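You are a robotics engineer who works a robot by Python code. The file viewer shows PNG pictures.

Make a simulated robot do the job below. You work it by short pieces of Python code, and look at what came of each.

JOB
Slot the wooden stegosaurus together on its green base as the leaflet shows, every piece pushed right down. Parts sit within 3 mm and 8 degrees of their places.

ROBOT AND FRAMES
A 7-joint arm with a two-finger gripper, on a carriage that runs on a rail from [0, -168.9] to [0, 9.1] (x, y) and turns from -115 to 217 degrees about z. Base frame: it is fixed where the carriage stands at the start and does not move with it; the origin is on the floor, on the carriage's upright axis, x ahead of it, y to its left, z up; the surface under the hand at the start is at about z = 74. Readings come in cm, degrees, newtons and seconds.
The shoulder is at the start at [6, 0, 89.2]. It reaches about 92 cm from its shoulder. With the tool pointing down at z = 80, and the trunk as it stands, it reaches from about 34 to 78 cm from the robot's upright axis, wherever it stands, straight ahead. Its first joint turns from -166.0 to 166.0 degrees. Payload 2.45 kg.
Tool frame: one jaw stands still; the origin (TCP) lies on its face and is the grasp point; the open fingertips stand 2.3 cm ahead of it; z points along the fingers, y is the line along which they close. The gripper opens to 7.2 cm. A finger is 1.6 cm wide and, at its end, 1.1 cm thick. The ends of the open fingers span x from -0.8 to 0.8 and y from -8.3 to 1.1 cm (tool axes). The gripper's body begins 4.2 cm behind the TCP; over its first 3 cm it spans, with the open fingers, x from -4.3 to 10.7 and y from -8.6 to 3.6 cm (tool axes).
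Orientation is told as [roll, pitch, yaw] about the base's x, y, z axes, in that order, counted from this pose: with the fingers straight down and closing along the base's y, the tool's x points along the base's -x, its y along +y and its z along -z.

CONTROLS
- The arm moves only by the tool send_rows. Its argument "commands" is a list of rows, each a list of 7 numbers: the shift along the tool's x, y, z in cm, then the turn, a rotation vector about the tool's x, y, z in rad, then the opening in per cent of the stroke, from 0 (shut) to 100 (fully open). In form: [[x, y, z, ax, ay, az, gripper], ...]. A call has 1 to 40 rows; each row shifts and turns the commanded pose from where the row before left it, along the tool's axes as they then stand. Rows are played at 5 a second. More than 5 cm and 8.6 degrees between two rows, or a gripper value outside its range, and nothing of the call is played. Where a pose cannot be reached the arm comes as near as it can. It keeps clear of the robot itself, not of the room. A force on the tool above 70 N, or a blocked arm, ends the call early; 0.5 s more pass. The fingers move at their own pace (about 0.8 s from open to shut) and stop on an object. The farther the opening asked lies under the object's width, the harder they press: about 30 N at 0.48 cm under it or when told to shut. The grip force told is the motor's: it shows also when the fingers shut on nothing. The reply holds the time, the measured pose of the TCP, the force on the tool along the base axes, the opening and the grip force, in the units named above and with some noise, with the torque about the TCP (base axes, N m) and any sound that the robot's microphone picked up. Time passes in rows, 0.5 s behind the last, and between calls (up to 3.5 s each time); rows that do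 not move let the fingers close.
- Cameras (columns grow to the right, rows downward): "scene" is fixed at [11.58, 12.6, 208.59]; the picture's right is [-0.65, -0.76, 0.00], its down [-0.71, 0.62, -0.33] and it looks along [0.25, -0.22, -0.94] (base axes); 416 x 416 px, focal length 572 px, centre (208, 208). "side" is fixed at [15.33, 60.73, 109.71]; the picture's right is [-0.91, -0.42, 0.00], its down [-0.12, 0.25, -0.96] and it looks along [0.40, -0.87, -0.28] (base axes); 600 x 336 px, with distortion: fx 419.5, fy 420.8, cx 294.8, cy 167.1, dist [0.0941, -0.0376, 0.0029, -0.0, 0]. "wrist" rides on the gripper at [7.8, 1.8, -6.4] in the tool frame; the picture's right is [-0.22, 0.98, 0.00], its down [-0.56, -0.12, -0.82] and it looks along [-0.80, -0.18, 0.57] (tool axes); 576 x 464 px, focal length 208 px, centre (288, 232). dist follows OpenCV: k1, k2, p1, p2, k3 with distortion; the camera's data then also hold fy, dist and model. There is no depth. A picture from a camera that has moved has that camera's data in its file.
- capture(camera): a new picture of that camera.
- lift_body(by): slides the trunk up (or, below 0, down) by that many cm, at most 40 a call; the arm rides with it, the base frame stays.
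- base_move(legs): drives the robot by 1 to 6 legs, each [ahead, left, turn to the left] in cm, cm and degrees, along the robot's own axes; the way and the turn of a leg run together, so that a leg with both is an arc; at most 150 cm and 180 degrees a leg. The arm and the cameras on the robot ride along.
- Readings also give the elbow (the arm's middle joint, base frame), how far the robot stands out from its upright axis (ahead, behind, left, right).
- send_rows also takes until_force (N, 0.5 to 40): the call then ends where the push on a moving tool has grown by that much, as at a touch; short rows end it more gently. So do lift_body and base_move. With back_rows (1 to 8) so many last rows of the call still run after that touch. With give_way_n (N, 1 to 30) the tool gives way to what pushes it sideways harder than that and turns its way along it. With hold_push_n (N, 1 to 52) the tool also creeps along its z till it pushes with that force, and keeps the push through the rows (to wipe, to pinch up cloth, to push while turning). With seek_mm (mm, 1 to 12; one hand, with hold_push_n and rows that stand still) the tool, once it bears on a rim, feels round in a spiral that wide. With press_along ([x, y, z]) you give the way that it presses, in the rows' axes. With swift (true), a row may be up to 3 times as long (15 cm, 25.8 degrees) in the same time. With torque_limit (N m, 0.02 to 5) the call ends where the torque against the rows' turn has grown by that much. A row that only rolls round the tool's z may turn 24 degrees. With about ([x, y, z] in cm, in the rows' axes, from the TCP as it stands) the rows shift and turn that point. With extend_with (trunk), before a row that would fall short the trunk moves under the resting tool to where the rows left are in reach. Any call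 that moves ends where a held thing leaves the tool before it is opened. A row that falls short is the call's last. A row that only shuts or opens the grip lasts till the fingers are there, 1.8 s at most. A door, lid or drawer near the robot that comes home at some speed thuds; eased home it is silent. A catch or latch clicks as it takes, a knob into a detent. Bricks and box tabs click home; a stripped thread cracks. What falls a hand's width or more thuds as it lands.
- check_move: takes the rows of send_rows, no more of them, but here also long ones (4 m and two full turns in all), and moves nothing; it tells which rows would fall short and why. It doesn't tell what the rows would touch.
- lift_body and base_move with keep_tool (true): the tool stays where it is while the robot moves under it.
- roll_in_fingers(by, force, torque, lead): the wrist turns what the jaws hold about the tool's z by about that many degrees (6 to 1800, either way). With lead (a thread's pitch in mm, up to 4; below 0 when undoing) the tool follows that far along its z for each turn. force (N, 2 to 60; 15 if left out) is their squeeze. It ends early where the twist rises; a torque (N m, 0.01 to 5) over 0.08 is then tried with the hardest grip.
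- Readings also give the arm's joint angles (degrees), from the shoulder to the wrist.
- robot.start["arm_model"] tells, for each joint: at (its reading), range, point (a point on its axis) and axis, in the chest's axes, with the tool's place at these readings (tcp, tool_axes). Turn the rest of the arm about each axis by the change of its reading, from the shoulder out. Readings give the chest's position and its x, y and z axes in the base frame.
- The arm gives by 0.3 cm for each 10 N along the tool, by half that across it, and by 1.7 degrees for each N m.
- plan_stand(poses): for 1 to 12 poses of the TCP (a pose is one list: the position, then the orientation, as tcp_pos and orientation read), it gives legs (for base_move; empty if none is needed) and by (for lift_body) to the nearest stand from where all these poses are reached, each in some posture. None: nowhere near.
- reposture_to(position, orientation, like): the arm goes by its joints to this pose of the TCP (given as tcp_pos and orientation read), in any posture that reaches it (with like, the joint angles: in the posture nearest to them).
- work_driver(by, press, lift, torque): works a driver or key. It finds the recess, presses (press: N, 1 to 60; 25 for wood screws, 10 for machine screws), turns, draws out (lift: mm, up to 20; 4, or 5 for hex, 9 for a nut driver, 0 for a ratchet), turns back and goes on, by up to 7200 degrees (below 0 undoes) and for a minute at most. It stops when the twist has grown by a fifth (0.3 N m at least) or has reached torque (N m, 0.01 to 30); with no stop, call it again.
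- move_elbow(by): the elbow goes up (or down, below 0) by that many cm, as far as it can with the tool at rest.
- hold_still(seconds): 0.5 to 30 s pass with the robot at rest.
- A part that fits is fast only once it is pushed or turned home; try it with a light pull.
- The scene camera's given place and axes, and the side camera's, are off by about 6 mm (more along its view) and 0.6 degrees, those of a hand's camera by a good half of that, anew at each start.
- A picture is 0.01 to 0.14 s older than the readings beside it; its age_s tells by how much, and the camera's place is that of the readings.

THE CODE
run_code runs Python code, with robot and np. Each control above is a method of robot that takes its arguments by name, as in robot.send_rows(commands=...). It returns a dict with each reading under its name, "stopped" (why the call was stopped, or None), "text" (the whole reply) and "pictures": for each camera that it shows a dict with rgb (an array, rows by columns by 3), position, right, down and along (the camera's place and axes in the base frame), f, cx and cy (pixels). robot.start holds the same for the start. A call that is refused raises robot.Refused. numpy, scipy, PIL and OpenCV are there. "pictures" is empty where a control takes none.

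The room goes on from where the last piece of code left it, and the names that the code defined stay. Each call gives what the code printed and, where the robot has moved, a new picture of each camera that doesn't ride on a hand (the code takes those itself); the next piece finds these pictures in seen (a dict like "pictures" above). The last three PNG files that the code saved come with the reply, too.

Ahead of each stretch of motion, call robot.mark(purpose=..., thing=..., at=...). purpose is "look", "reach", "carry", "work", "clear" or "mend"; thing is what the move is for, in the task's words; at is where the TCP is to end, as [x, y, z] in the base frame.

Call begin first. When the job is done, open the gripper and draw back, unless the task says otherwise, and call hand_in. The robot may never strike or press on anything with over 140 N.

Request:
begin()

```text
The code runs in /workdir/runs/start0.
time: 0.0
tcp_pos: [36.05, -30.96, 104.35]
orientation: [-0.1, 0.0, 0.0]
ft_force: [-0.2, 0.7, -0.3]
moment: [-0.01, 0.0, 0.0]
gripper_width: 7.18
finger_force: 0.1
joint angles: [41.3, 10.3, -5.5, 97.0, -24.2, 86.4, -72.1]
elbow: [13.94, -7.39, 128.47]
trunk travel left (down, up): [-37.5, 21.5]
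robot x, y, heading: [-0.04, 0.08, 0.1]
stands out: [42.0, 22.8, 30.1, 189.9]
chest position: [-0.0, -0.02, 89.26]
chest axes: [[1.0, 0.0, 0.0], [0.0, 1.0, 0.0], [0.0, 0.0, 1.0]]
at 0 s; pictures: scene, side
```

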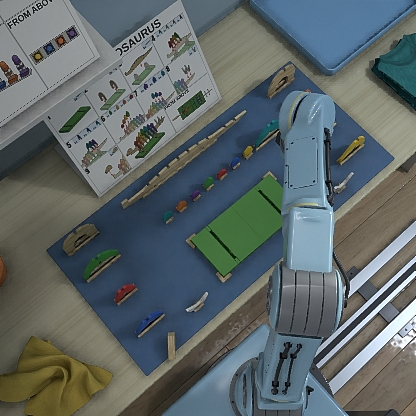

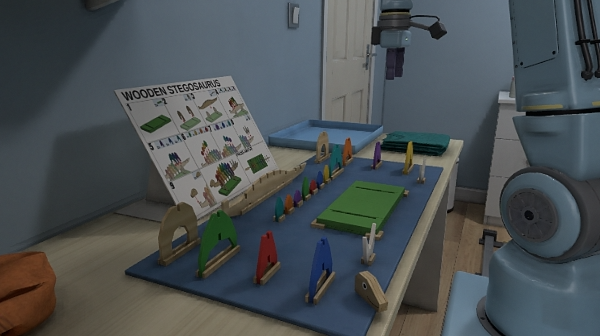

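```python
import numpy as np, cv2
from PIL import Image
print(robot.start.keys())
print(robot.start['arm_model'])
for k,v in robot.start['pictures'].items():
    print(k,{a:b for a,b in v.items() if a!='rgb'})
r=robot.capture(camera='wrist')
print(r['text'])
w=r['pictures']['wrist']
print({a:b for a,b in w.items() if a!='rgb'})
def save(im,name,s=1,interp=cv2.INTER_CUBIC):
    im=np.asarray(im)
    if s!=1: im=cv2.resize(im,None,fx=s,fy=s,interpolation=interp)
    Image.fromarray(im.astype(np.uint8)).save(name)
save(w['rgb'],'w.png',2)
save(robot.start['pictures']['scene']['rgb'],'scene.png',3)
save(robot.start['pictures']['side']['rgb'],'side.png',2.5)
```

```text
dict_keys(['stopped', 'text', 'time', 'tcp_pos', 'orientation', 'ft_force', 'moment', 'gripper_width', 'finger_force', 'joint angles', 'elbow', 'trunk travel left (down, up)', 'robot x, y, heading', 'stands out', 'chest position', 'chest axes', 'pictures', 'arm_model'])
{'at': [41.26, 10.31, -5.46, 96.98, -24.17, 86.45, -72.1], 'range': [[-164.0, 164.0], [-84.0, 118.0], [-147.0, 147.0], [2.0, 147.0], [-164.0, 164.0], [-164.0, 164.0], [-172.0, 172.0]], 'point': [[6.0, 0.0, -16.84], [6.0, 0.0, 0.0], [7.64, -1.44, 11.98], [14.04, -7.54, 39.25], [21.63, -15.56, 39.83], [36.0, -30.93, 33.3], [36.0, -30.94, 26.3]], 'axis': [[0.0, 0.0, -1.0], [0.6595, 0.7517, 0.0], [0.1346, -0.1181, 0.9838], [0.7268, 0.6866, -0.017], [0.6522, -0.6977, -0.2964], [0.824, 0.2659, -0.5003], [-0.0001, -0.0004, -1.0]], 'slides': [False, False, False, False, False, False, False], 'tcp': [36.0, -30.94, 15.14], 'tool_axes': [[-1.0, 0.0001, 0.0001], [0.0001, 1.0, -0.0004], [-0.0001, -0.0004, -1.0]]}
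scene {'position': array([ 11.58,  12.6 , 208.59]), 'right': array([-0.6526, -0.7577,  0.    ]), 'down': array([-0.7141,  0.6151, -0.3342]), 'along': array([ 0.2532, -0.2181, -0.9425]), 'f': 571.5, 'cx': 208.0, 'cy': 208.0, 'age_s': 0.023}
wrist {'position': array([ 28.15, -29.26, 110.76]), 'right': array([2.172e-01, 9.761e-01, 8.000e-04]), 'down': array([ 0.5591, -0.1251,  0.8196]), 'along': array([ 0.8001, -0.1776, -0.5729]), 'f': 208.5, 'cx': 288.0, 'cy': 232.0, 'age_s': 0.026}
side {'position': array([ 15.33,  60.73, 109.71]), 'right': array([-0.907 , -0.4211,  0.    ]), 'down': array([-0.1177,  0.2536, -0.9601]), 'along': array([ 0.4043, -0.8708, -0.2796]), 'f': 419.5, 'cx': 294.8, 'cy': 167.1, 'fy': 420.8, 'dist': array([ 0.0941, -0.0376,  0.0029, -0.    ,  0.    ]), 'model': 'radial', 'age_s': 0.048}
taken
{'position': array([ 28.15, -29.26, 110.76]), 'right': array([2.172e-01, 9.761e-01, 8.000e-04]), 'down': array([ 0.5591, -0.1251,  0.8196]), 'along': array([ 0.8001, -0.1776, -0.5729]), 'f': 208.5, 'cx': 288.0, 'cy': 232.0, 'age_s': 0.026}
at 0 s; pictures: w.png, scene.png, side.png
```

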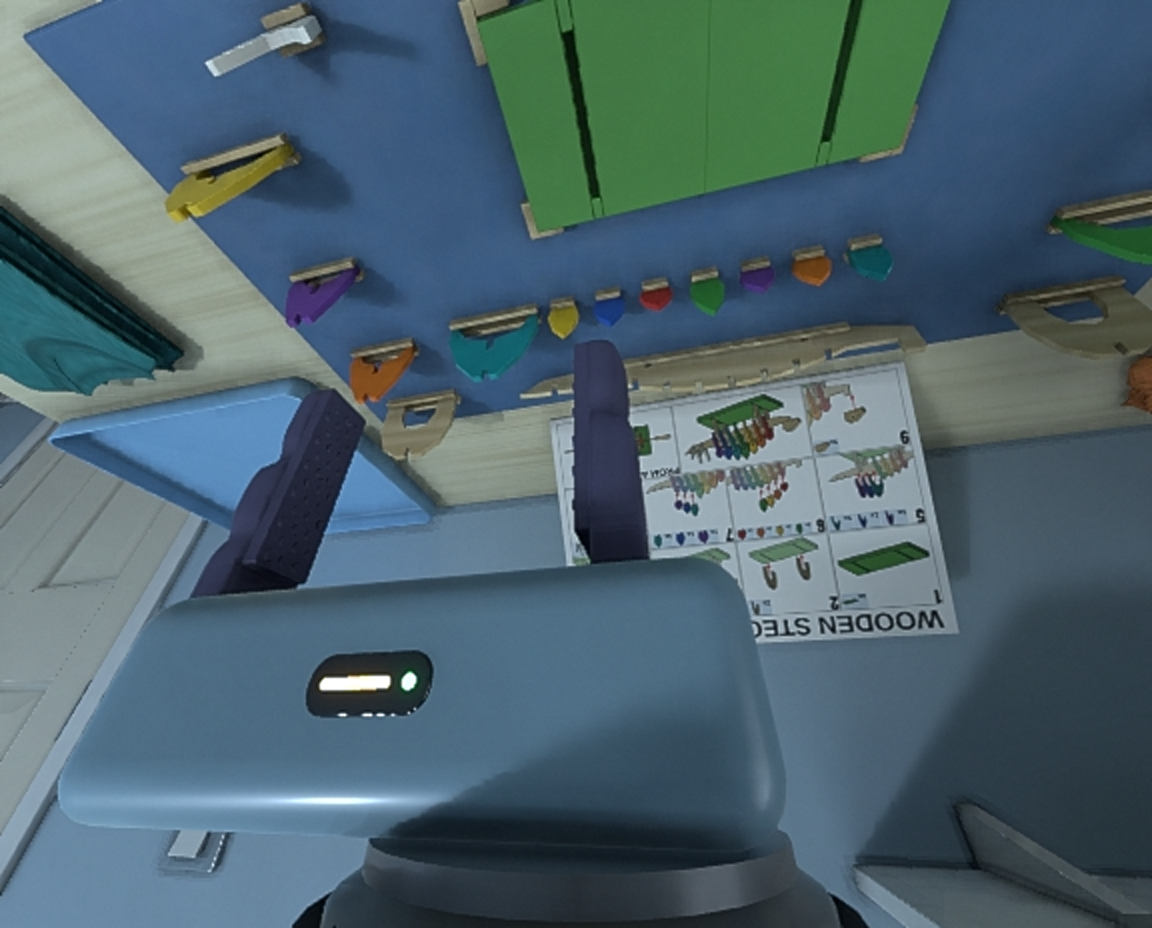

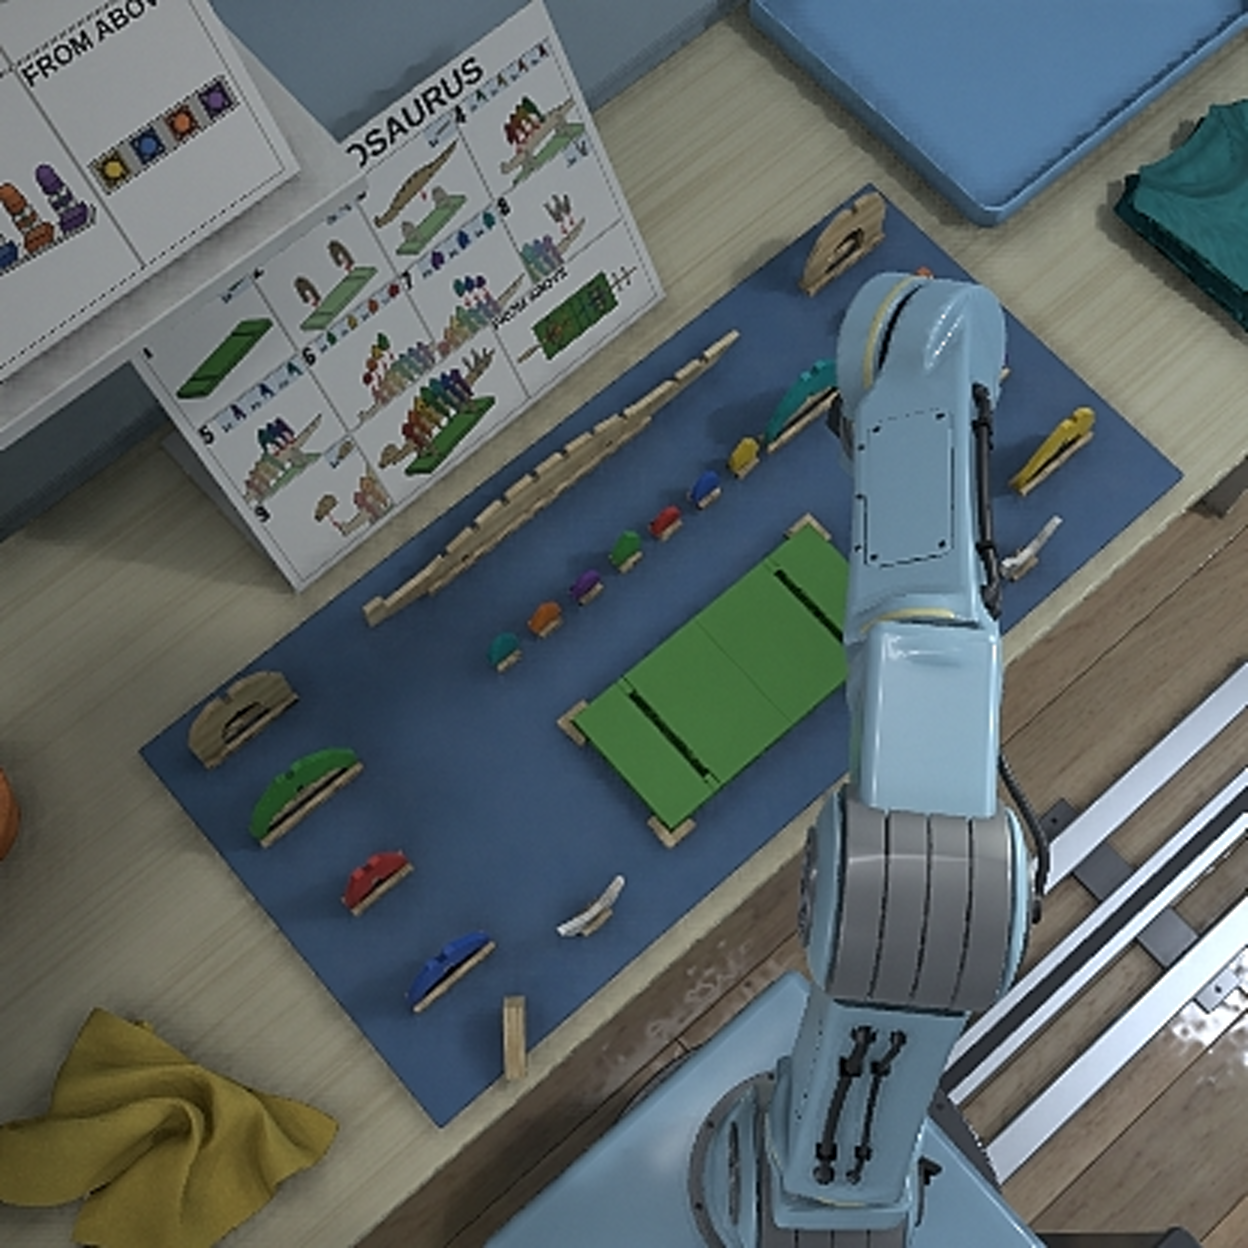

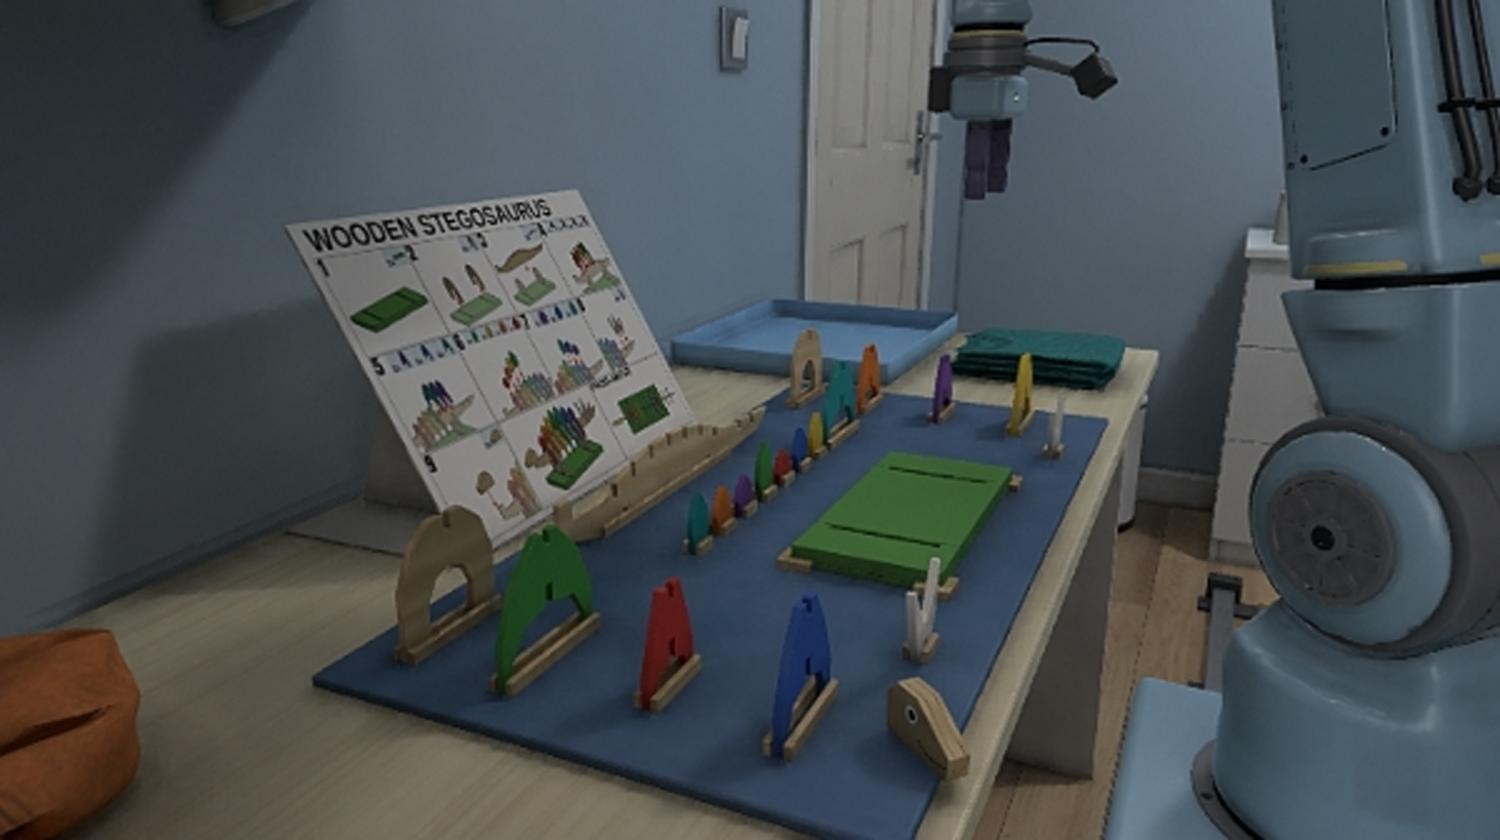

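```python
def avg(cam,n=12):
    ims=[];p=None
    for i in range(n):
        p=robot.capture(camera=cam)['pictures'][cam]
        ims.append(p['rgb'].astype(np.float32))
    q=dict(p); q['rgb']=np.mean(ims,0); 
    return q
S0=avg('scene');D0=avg('side');W0=avg('wrist')
def rect(im,quad,W,H):
    M=cv2.getPerspectiveTransform(np.float32(quad),np.float32([[0,0],[W,0],[W,H],[0,H]]))
    return cv2.warpPerspective(im,M,(W,H),flags=cv2.INTER_LANCZOS4)
def cl(im,g=1.0): return np.clip(im*g,0,255)
q=np.array([[285,225],[578,189],[700,425],[472,558]])/2.5-0.3
save(cl(rect(D0['rgb'],q,1400,1000),1.6),'a.png')
q=np.array([[108,320],[542,0],[664,297],[299,592]])/3-0.33
save(cl(rect(S0['rgb'],q,1400,1000),1.4),'b.png')
q=np.array([[959,633],[572,650],[550,418],[904,362]])/2-0.25
save(cl(rect(W0['rgb'],q,1400,1000),1.3),'c.png')
print(robot.capture(camera='wrist')['text'])
```

```text
taken
at 0 s; pictures: a.png, b.png, c.png
```

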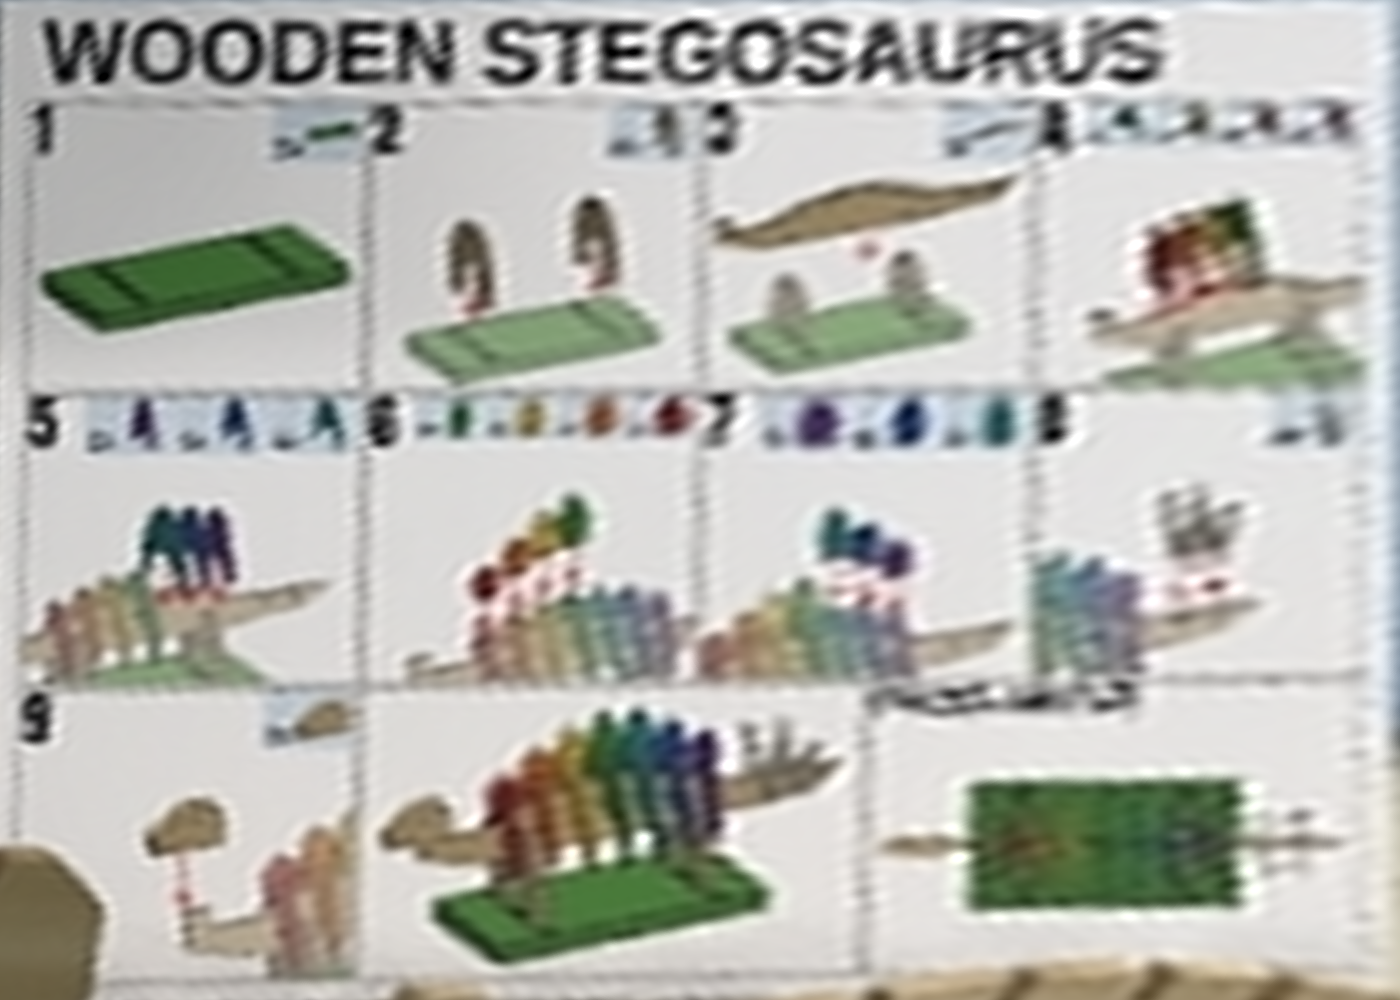

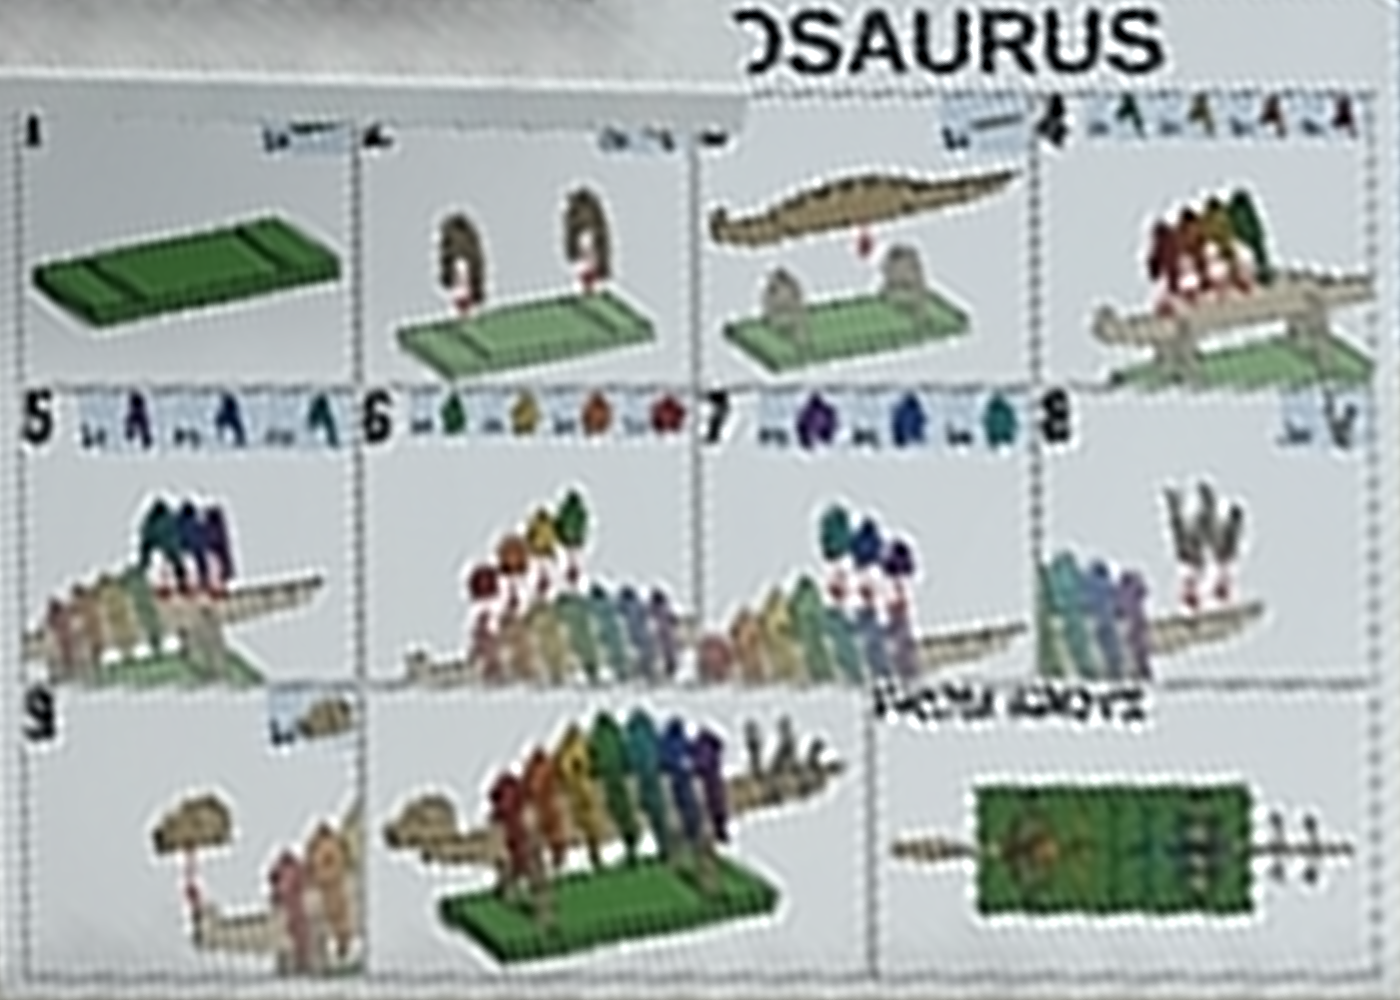

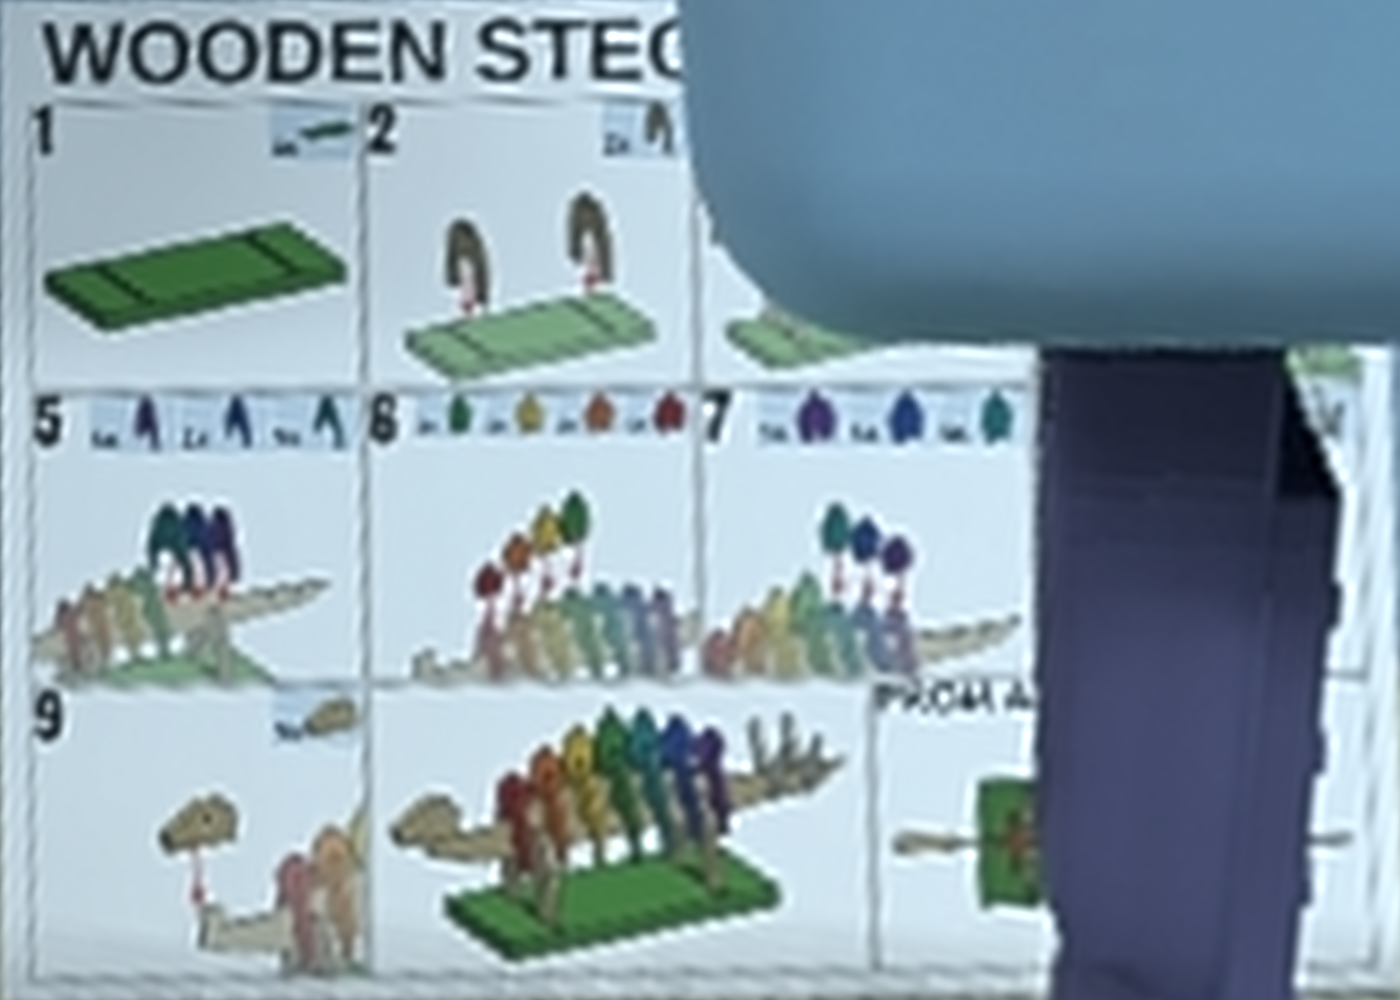

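```python
import pickle
from scipy.spatial.transform import Rotation as Rot
from scipy.optimize import least_squares
from PIL import ImageDraw
def camR(c): return np.array([c['right'],c['down'],c['along']],float)
def proj(c,P):
    P=np.atleast_2d(np.asarray(P,float)); X=(P-c['position'])@camR(c).T
    x=X[:,0]/X[:,2];y=X[:,1]/X[:,2]
    if 'dist' in c:
        k1,k2,p1,p2,k3=c['dist'];r2=x*x+y*y;g=1+k1*r2+k2*r2**2+k3*r2**3
        x,y=x*g+2*p1*x*y+p2*(r2+2*x*x), y*g+p1*(r2+2*y*y)+2*p2*x*y
    return np.stack([c['f']*x+c['cx'],c.get('fy',c['f'])*y+c['cy']],1)
def ray(c,uv):
    u,v=uv; x=(u-c['cx'])/c['f'];y=(v-c['cy'])/c.get('fy',c['f'])
    if 'dist' in c:
        x,y=cv2.undistortPoints(np.array([[[x,y]]],float),np.eye(3),np.array(c['dist'],float))[0,0]
    d=camR(c).T@np.array([x,y,1.]);return d/np.linalg.norm(d)
def onz(c,uv,z):
    d=ray(c,uv);return c['position']+d*(z-c['position'][2])/d[2]
def onplane(c,uv,p0,n):
    d=ray(c,uv);n=np.asarray(n,float);return c['position']+d*((np.asarray(p0)-c['position'])@n)/(d@n)
def tri(obs):
    A=np.zeros((3,3));b=np.zeros(3)
    for c,uv in obs:
        d=ray(c,uv);M=np.eye(3)-np.outer(d,d);A+=M;b+=M@c['position']
    p=np.linalg.solve(A,b)
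    return p,[np.round(proj(c,p)[0]-uv,1) for c,uv in obs]
# pixel convention: continuous coords, pixel i covers [i,i+1]
def crop(c,x0,y0,x1,y1,s,name,g=1.0,step=10,pts=None,lines=None,gam=1.0):
    im=c['rgb'].astype(np.float32)
    W=int((x1-x0)*s);H=int((y1-y0)*s)
    M=np.array([[1/s,0,x0+0.5/s-0.5],[0,1/s,y0+0.5/s-0.5]])
    o=cv2.warpAffine(im,M,(W,H),flags=cv2.INTER_CUBIC|cv2.WARP_INVERSE_MAP)
    o=255*np.clip(o*g/255,0,1)**gam
    I=Image.fromarray(o.astype(np.uint8));d=ImageDraw.Draw(I)
    for x in range(int(np.ceil(x0/step))*step,int(x1)+1,step):
        d.line([((x-x0)*s,0),((x-x0)*s,6)],fill=(255,255,0));d.text(((x-x0)*s+2,6),str(x),fill=(255,255,0))
    for y in range(int(np.ceil(y0/step))*step,int(y1)+1,step):
        d.line([(0,(y-y0)*s),(6,(y-y0)*s)],fill=(255,255,0));d.text((8,(y-y0)*s-5),str(y),fill=(255,255,0))
    if pts is not None:
        for u,v in pts:
            X=(u-x0)*s;Y=(v-y0)*s;d.ellipse([X-2,Y-2,X+2,Y+2],outline=(255,0,255))
    if lines is not None:
        for L in lines:
            d.line([((u-x0)*s,(v-y0)*s) for u,v in L],fill=(255,0,255))
    I.save(name);return I
def planeview(c,o,a,b,ar,br,s,name=None,g=1.0,gam=1.0,grid=True,lines=None,step=1):
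    # picture of the plane o + u*a + v*b ; u to the right, v upward
    o,a,b=[np.asarray(t,float) for t in (o,a,b)]
    W=int((ar[1]-ar[0])*s);H=int((br[1]-br[0])*s)
    U,V=np.meshgrid(ar[0]+(np.arange(W)+.5)/s,br[1]-(np.arange(H)+.5)/s)
    P=o+U[...,None]*a+V[...,None]*b
    uv=proj(c,P.reshape(-1,3)).reshape(H,W,2)-0.5
    behind=((P-c['position'])@c['along'])<=0
    uv[behind]=-100
    im=cv2.remap(c['rgb'].astype(np.float32),uv[...,0].astype(np.float32),uv[...,1].astype(np.float32),cv2.INTER_CUBIC)
    raw=im
    im=255*np.clip(im*g/255,0,1)**gam
    I=Image.fromarray(im.astype(np.uint8));d=ImageDraw.Draw(I,'RGBA')
    for x in np.arange(np.ceil(ar[0]/step)*step,ar[1],step):
        X=(x-ar[0])*s; d.line([(X,0),(X,H if grid else 8)],fill=(255,255,0,60 if grid else 255));d.text((X+2,2),'%g'%x,fill=(255,255,0))
    for y in np.arange(np.ceil(br[0]/step)*step,br[1],step):
        Y=(br[1]-y)*s; d.line([(0,Y),(W if grid else 8,Y)],fill=(255,255,0,60 if grid else 255));d.text((2,Y-10),'%g'%y,fill=(255,255,0))
    if lines is not None:
        for L in lines: d.line([((u-ar[0])*s,(br[1]-v)*s) for u,v in L],fill=(255,0,255,255))
    if name: I.save(name)
    return I
crop(D0,120,190,400,336,5.5,'a.png',1.7)
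crop(D0,210,120,450,250,6.5,'b.png',1.7)
crop(W0,0,0,576,250,2.7,'c.png',1.3,step=20)
```

```text
at 0 s; pictures: a.png, b.png, c.png
```

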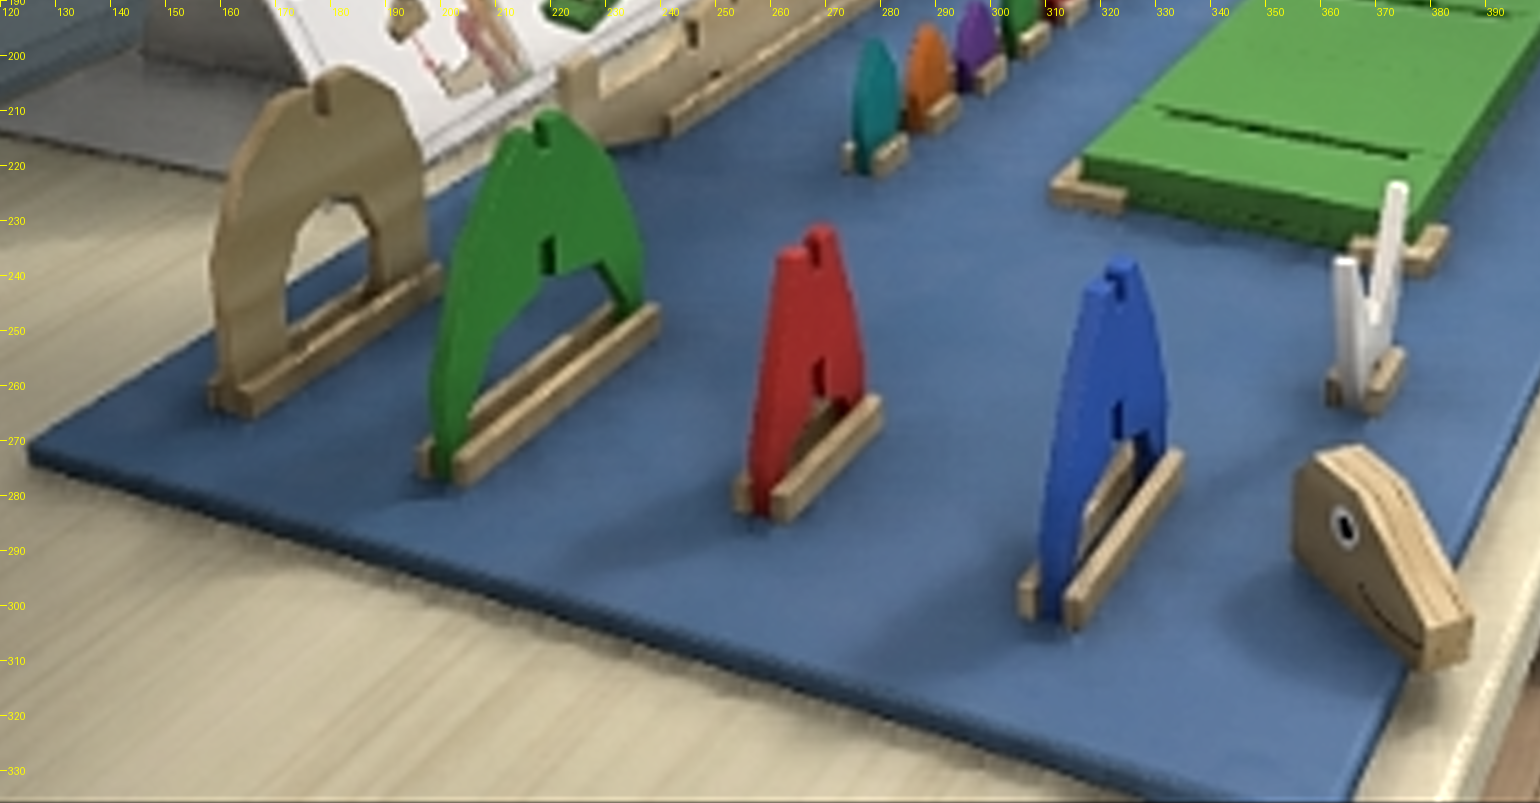

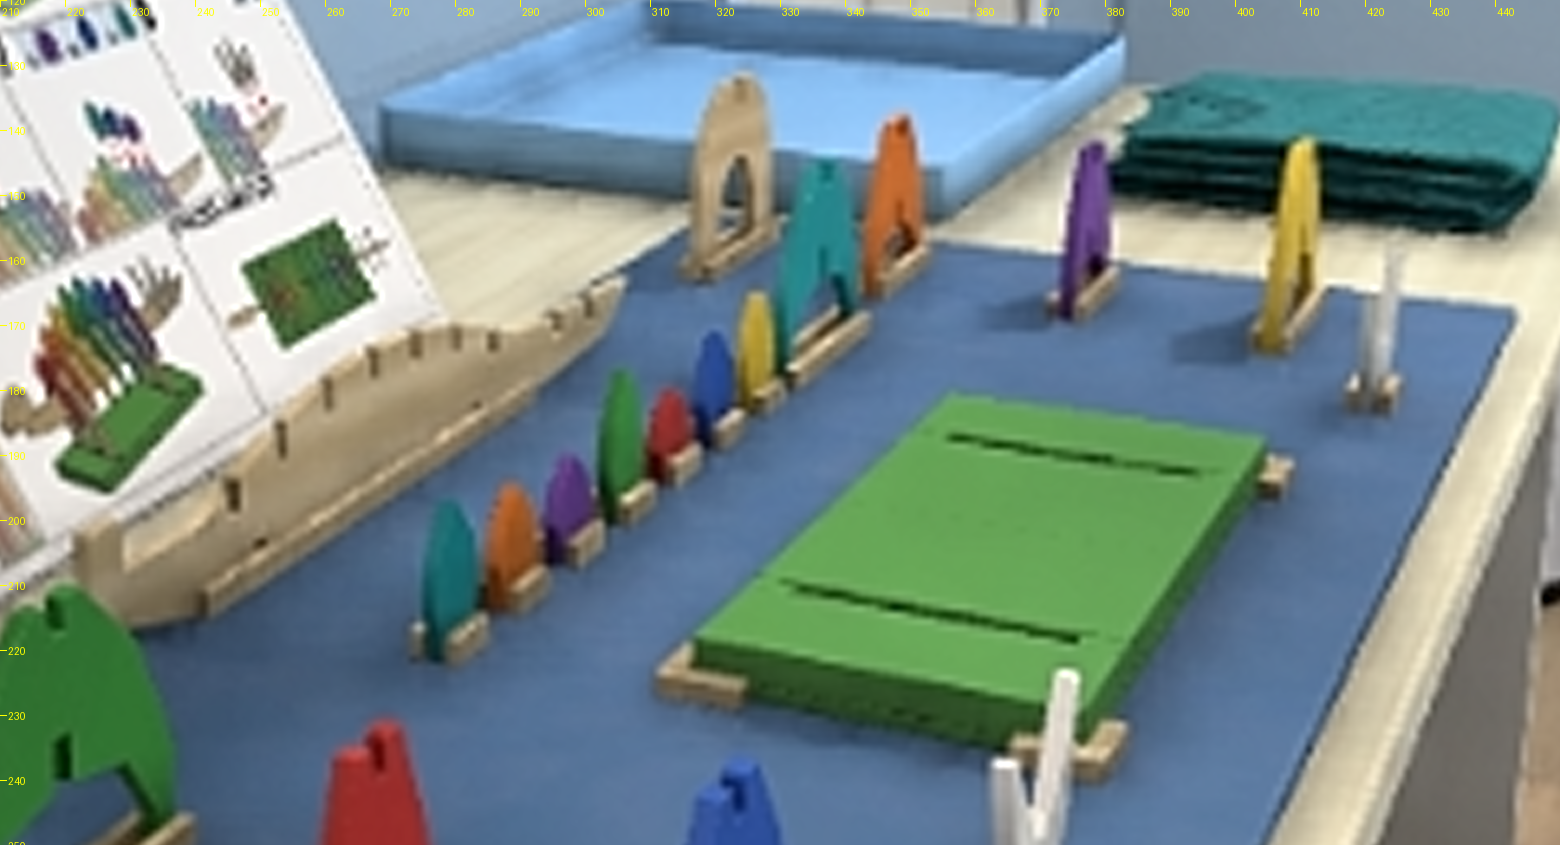

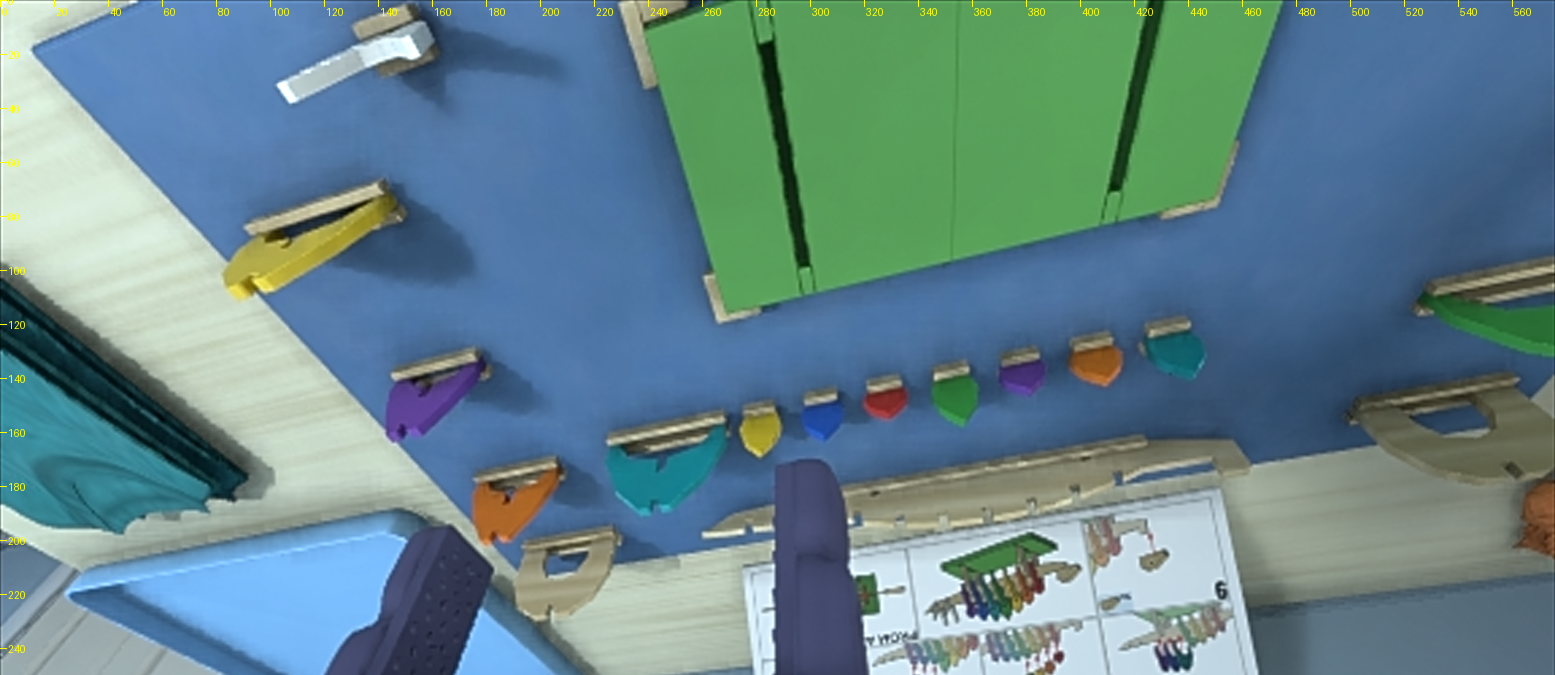

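```python
print(tri([(D0,(443.3,167.8)),(W0,(12.3,17.5)),(S0,(1182/3,475/3))]))
print(tri([(D0,(356,180.5)),(W0,(269,115.5)),(S0,(808/3,524/3))]))
print(tri([(D0,(316.7,218)),(W0,(449.5,73.5)),(S0,(574/3,719/3))]))
print(tri([(D0,(125,271)),(S0,(140/3,751/3))]))
# plan view: u = -y (to right), v = x (up)
planeview(S0,[0,0,74.6],[0,-1,0],[1,0,0],(-25,70),(20,80),16,'a.png',1.4,step=5)
planeview(W0,[0,0,74.6],[0,-1,0],[1,0,0],(-25,70),(20,80),16,'b.png',1.2,step=5)
planeview(D0,[0,0,74.6],[0,-1,0],[1,0,0],(-25,70),(20,80),16,'c.png',1.6,step=5)
```

```text
(array([ 26.32980175, -62.773192  ,  75.55440469]), [array([-1.9,  0.1]), array([-4.4, -2.6]), array([0.4, 0.8])])
(array([ 43.37035568, -35.37444429,  77.39609511]), [array([-0.4,  0.2]), array([1.7, 0.1]), array([ 1.4, -0.3])])
(array([43.47851258, -9.93272895, 77.05979831]), [array([-0.2,  1.1]), array([ 2.8, -0.6]), array([ 1. , -1.1])])
(array([64.24116245, 18.19421031, 75.82802693]), [array([-1. , -0.1]), array([0.6, 0.2])])
at 0 s; pictures: a.png, b.png, c.png
```

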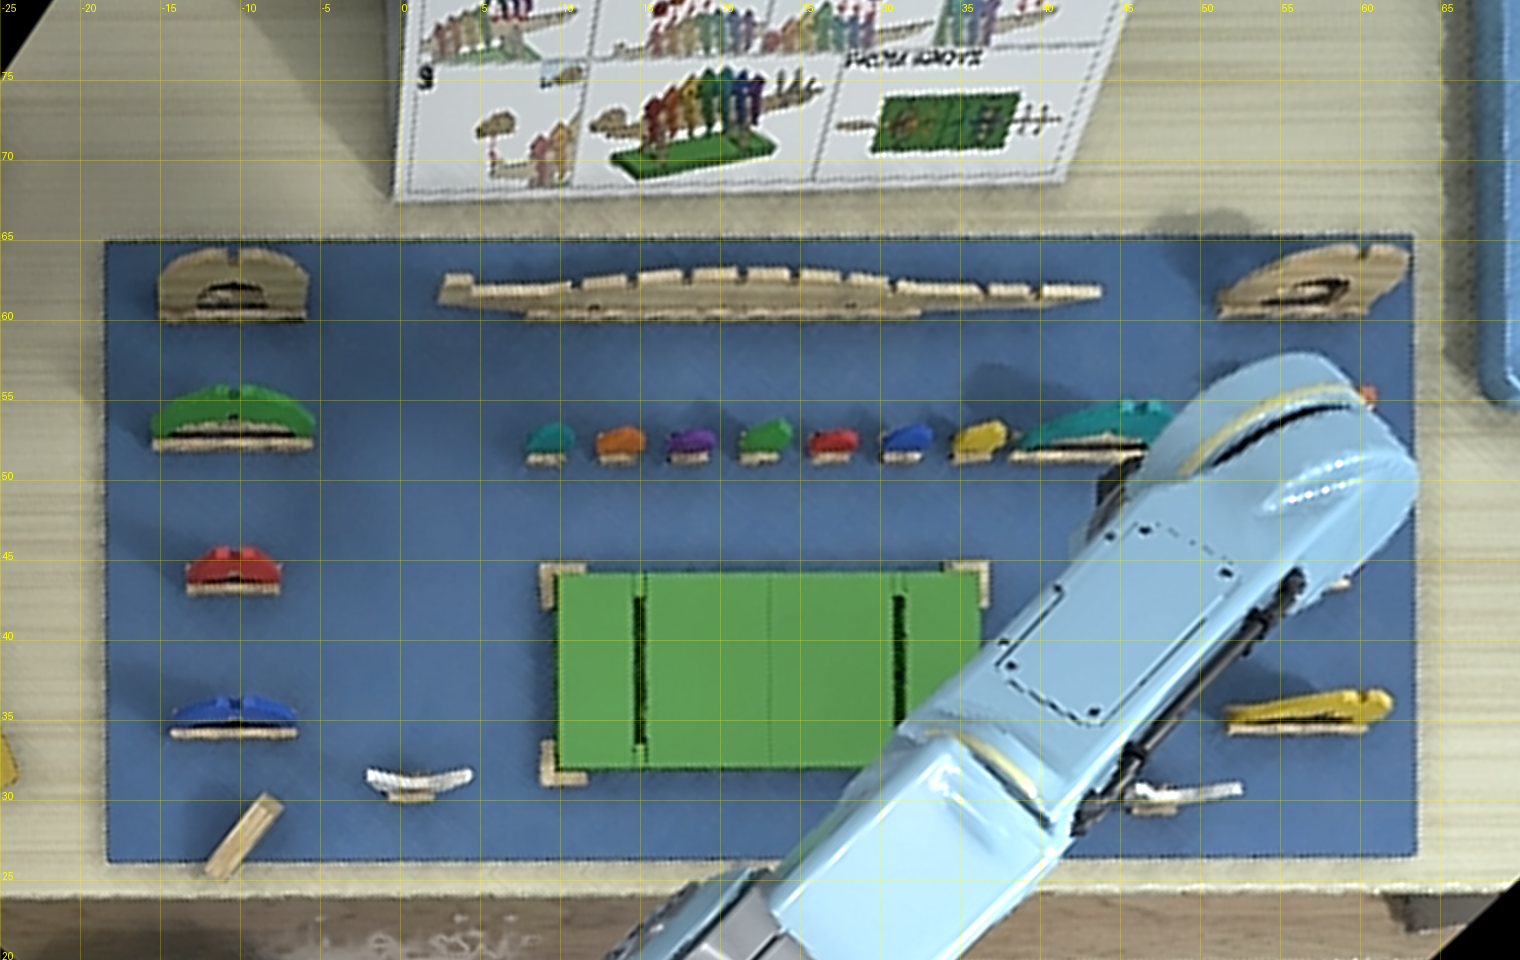

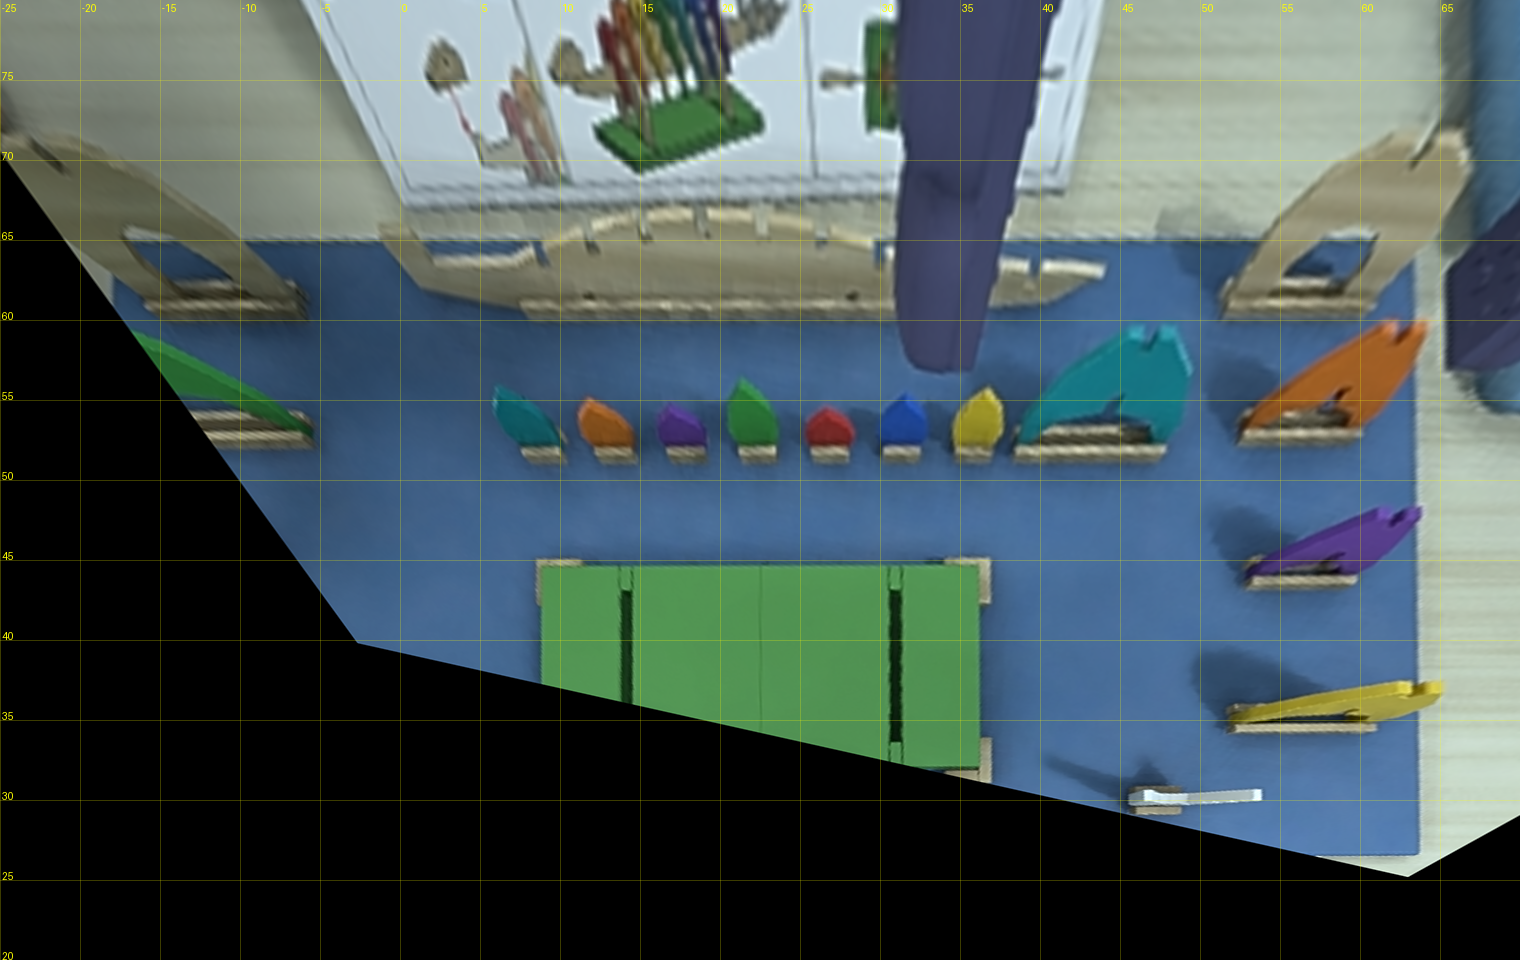

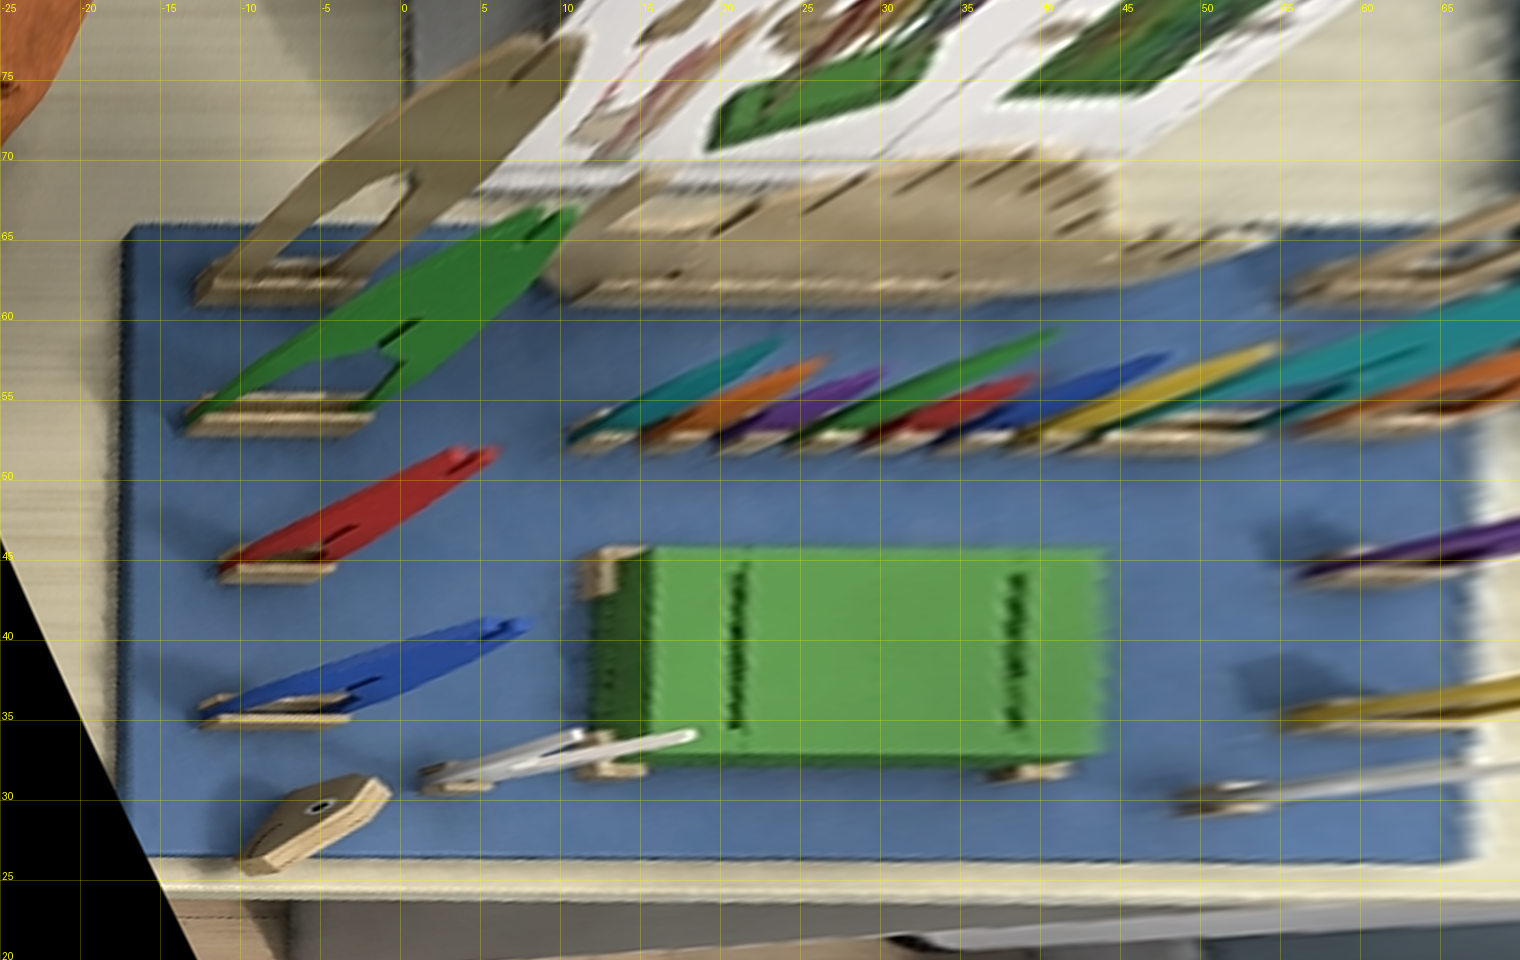

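```python
for i in range(4):
    r=robot.capture(camera='wrist'); p=r['pictures']['wrist']; print(r.keys(), p['position'],p['right'],p['down'],p['along'])
print('leaflet TL',tri([(D0,(285/2.5,225/2.5)),(W0,(959/2,633/2))]))
print('leaflet TR',tri([(D0,(578/2.5,189/2.5)),(S0,(542/3,0))]))
print('leaflet BL',tri([(W0,(452,181)),(S0,(299/3,592/3))]))
crop(W0,380,350,576,464,6,'a.png',2.0)
crop(S0,0,0,200,200,5,'b.png',1.3)
poses=[[61,10.5,85,0,0,-90],[61,-56,85,0,0,-90],[27.7,9.7,79,0,0,-45],[30.7,-0.7,79,0,0,-90],[30,-47,79,0,0,-90],[38,-14.6,86,0,0,0],[38,-22,98,0,0,-90],[38,-40,90,0,0,0],[38,-4,90,0,0,-90],[35,-56,83,0,0,-90],[35,10.5,83,0,0,-90]]
print(robot.plan_stand(poses=poses))
```

```text
dict_keys(['stopped', 'text', 'taken', 'pictures']) [ 28.15 -29.26 110.76] [2.172e-01 9.761e-01 8.000e-04] [ 0.5591 -0.1251  0.8196] [ 0.8001 -0.1776 -0.5729]
dict_keys(['stopped', 'text', 'taken', 'pictures']) [ 28.15 -29.26 110.76] [2.172e-01 9.761e-01 8.000e-04] [ 0.5591 -0.1251  0.8196] [ 0.8001 -0.1776 -0.5729]
dict_keys(['stopped', 'text', 'taken', 'pictures']) [ 28.15 -29.26 110.76] [2.172e-01 9.761e-01 8.000e-04] [ 0.5591 -0.1251  0.8196] [ 0.8001 -0.1776 -0.5729]
dict_keys(['stopped', 'text', 'taken', 'pictures']) [ 28.15 -29.26 110.76] [2.172e-01 9.761e-01 8.000e-04] [ 0.5591 -0.1251  0.8196] [ 0.8001 -0.1776 -0.5729]
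leaflet TL (array([ 8.18742258e+01, -5.27236474e-04,  1.00620856e+02]), [array([0.6, 1.9]), array([0.9, 1.9])])
leaflet TR (array([ 82.29812395, -40.52758608, 101.37985364]), [array([-1.3, -0.4]), array([1.5, 0.7])])
leaflet BL (array([67.69074776,  0.22149734, 74.07753508]), [array([ 0.2, -0.2]), array([-0. , -0.2])])
{'stopped': None, 'text': 'legs: [[0.0, -15.0, 0.0]]\nby: 20.0', 'legs': [[0.0, -15.0, 0.0]], 'by': 20.0, 'pictures': {}}
at 0 s; pictures: scene, side, a.png, b.png
```

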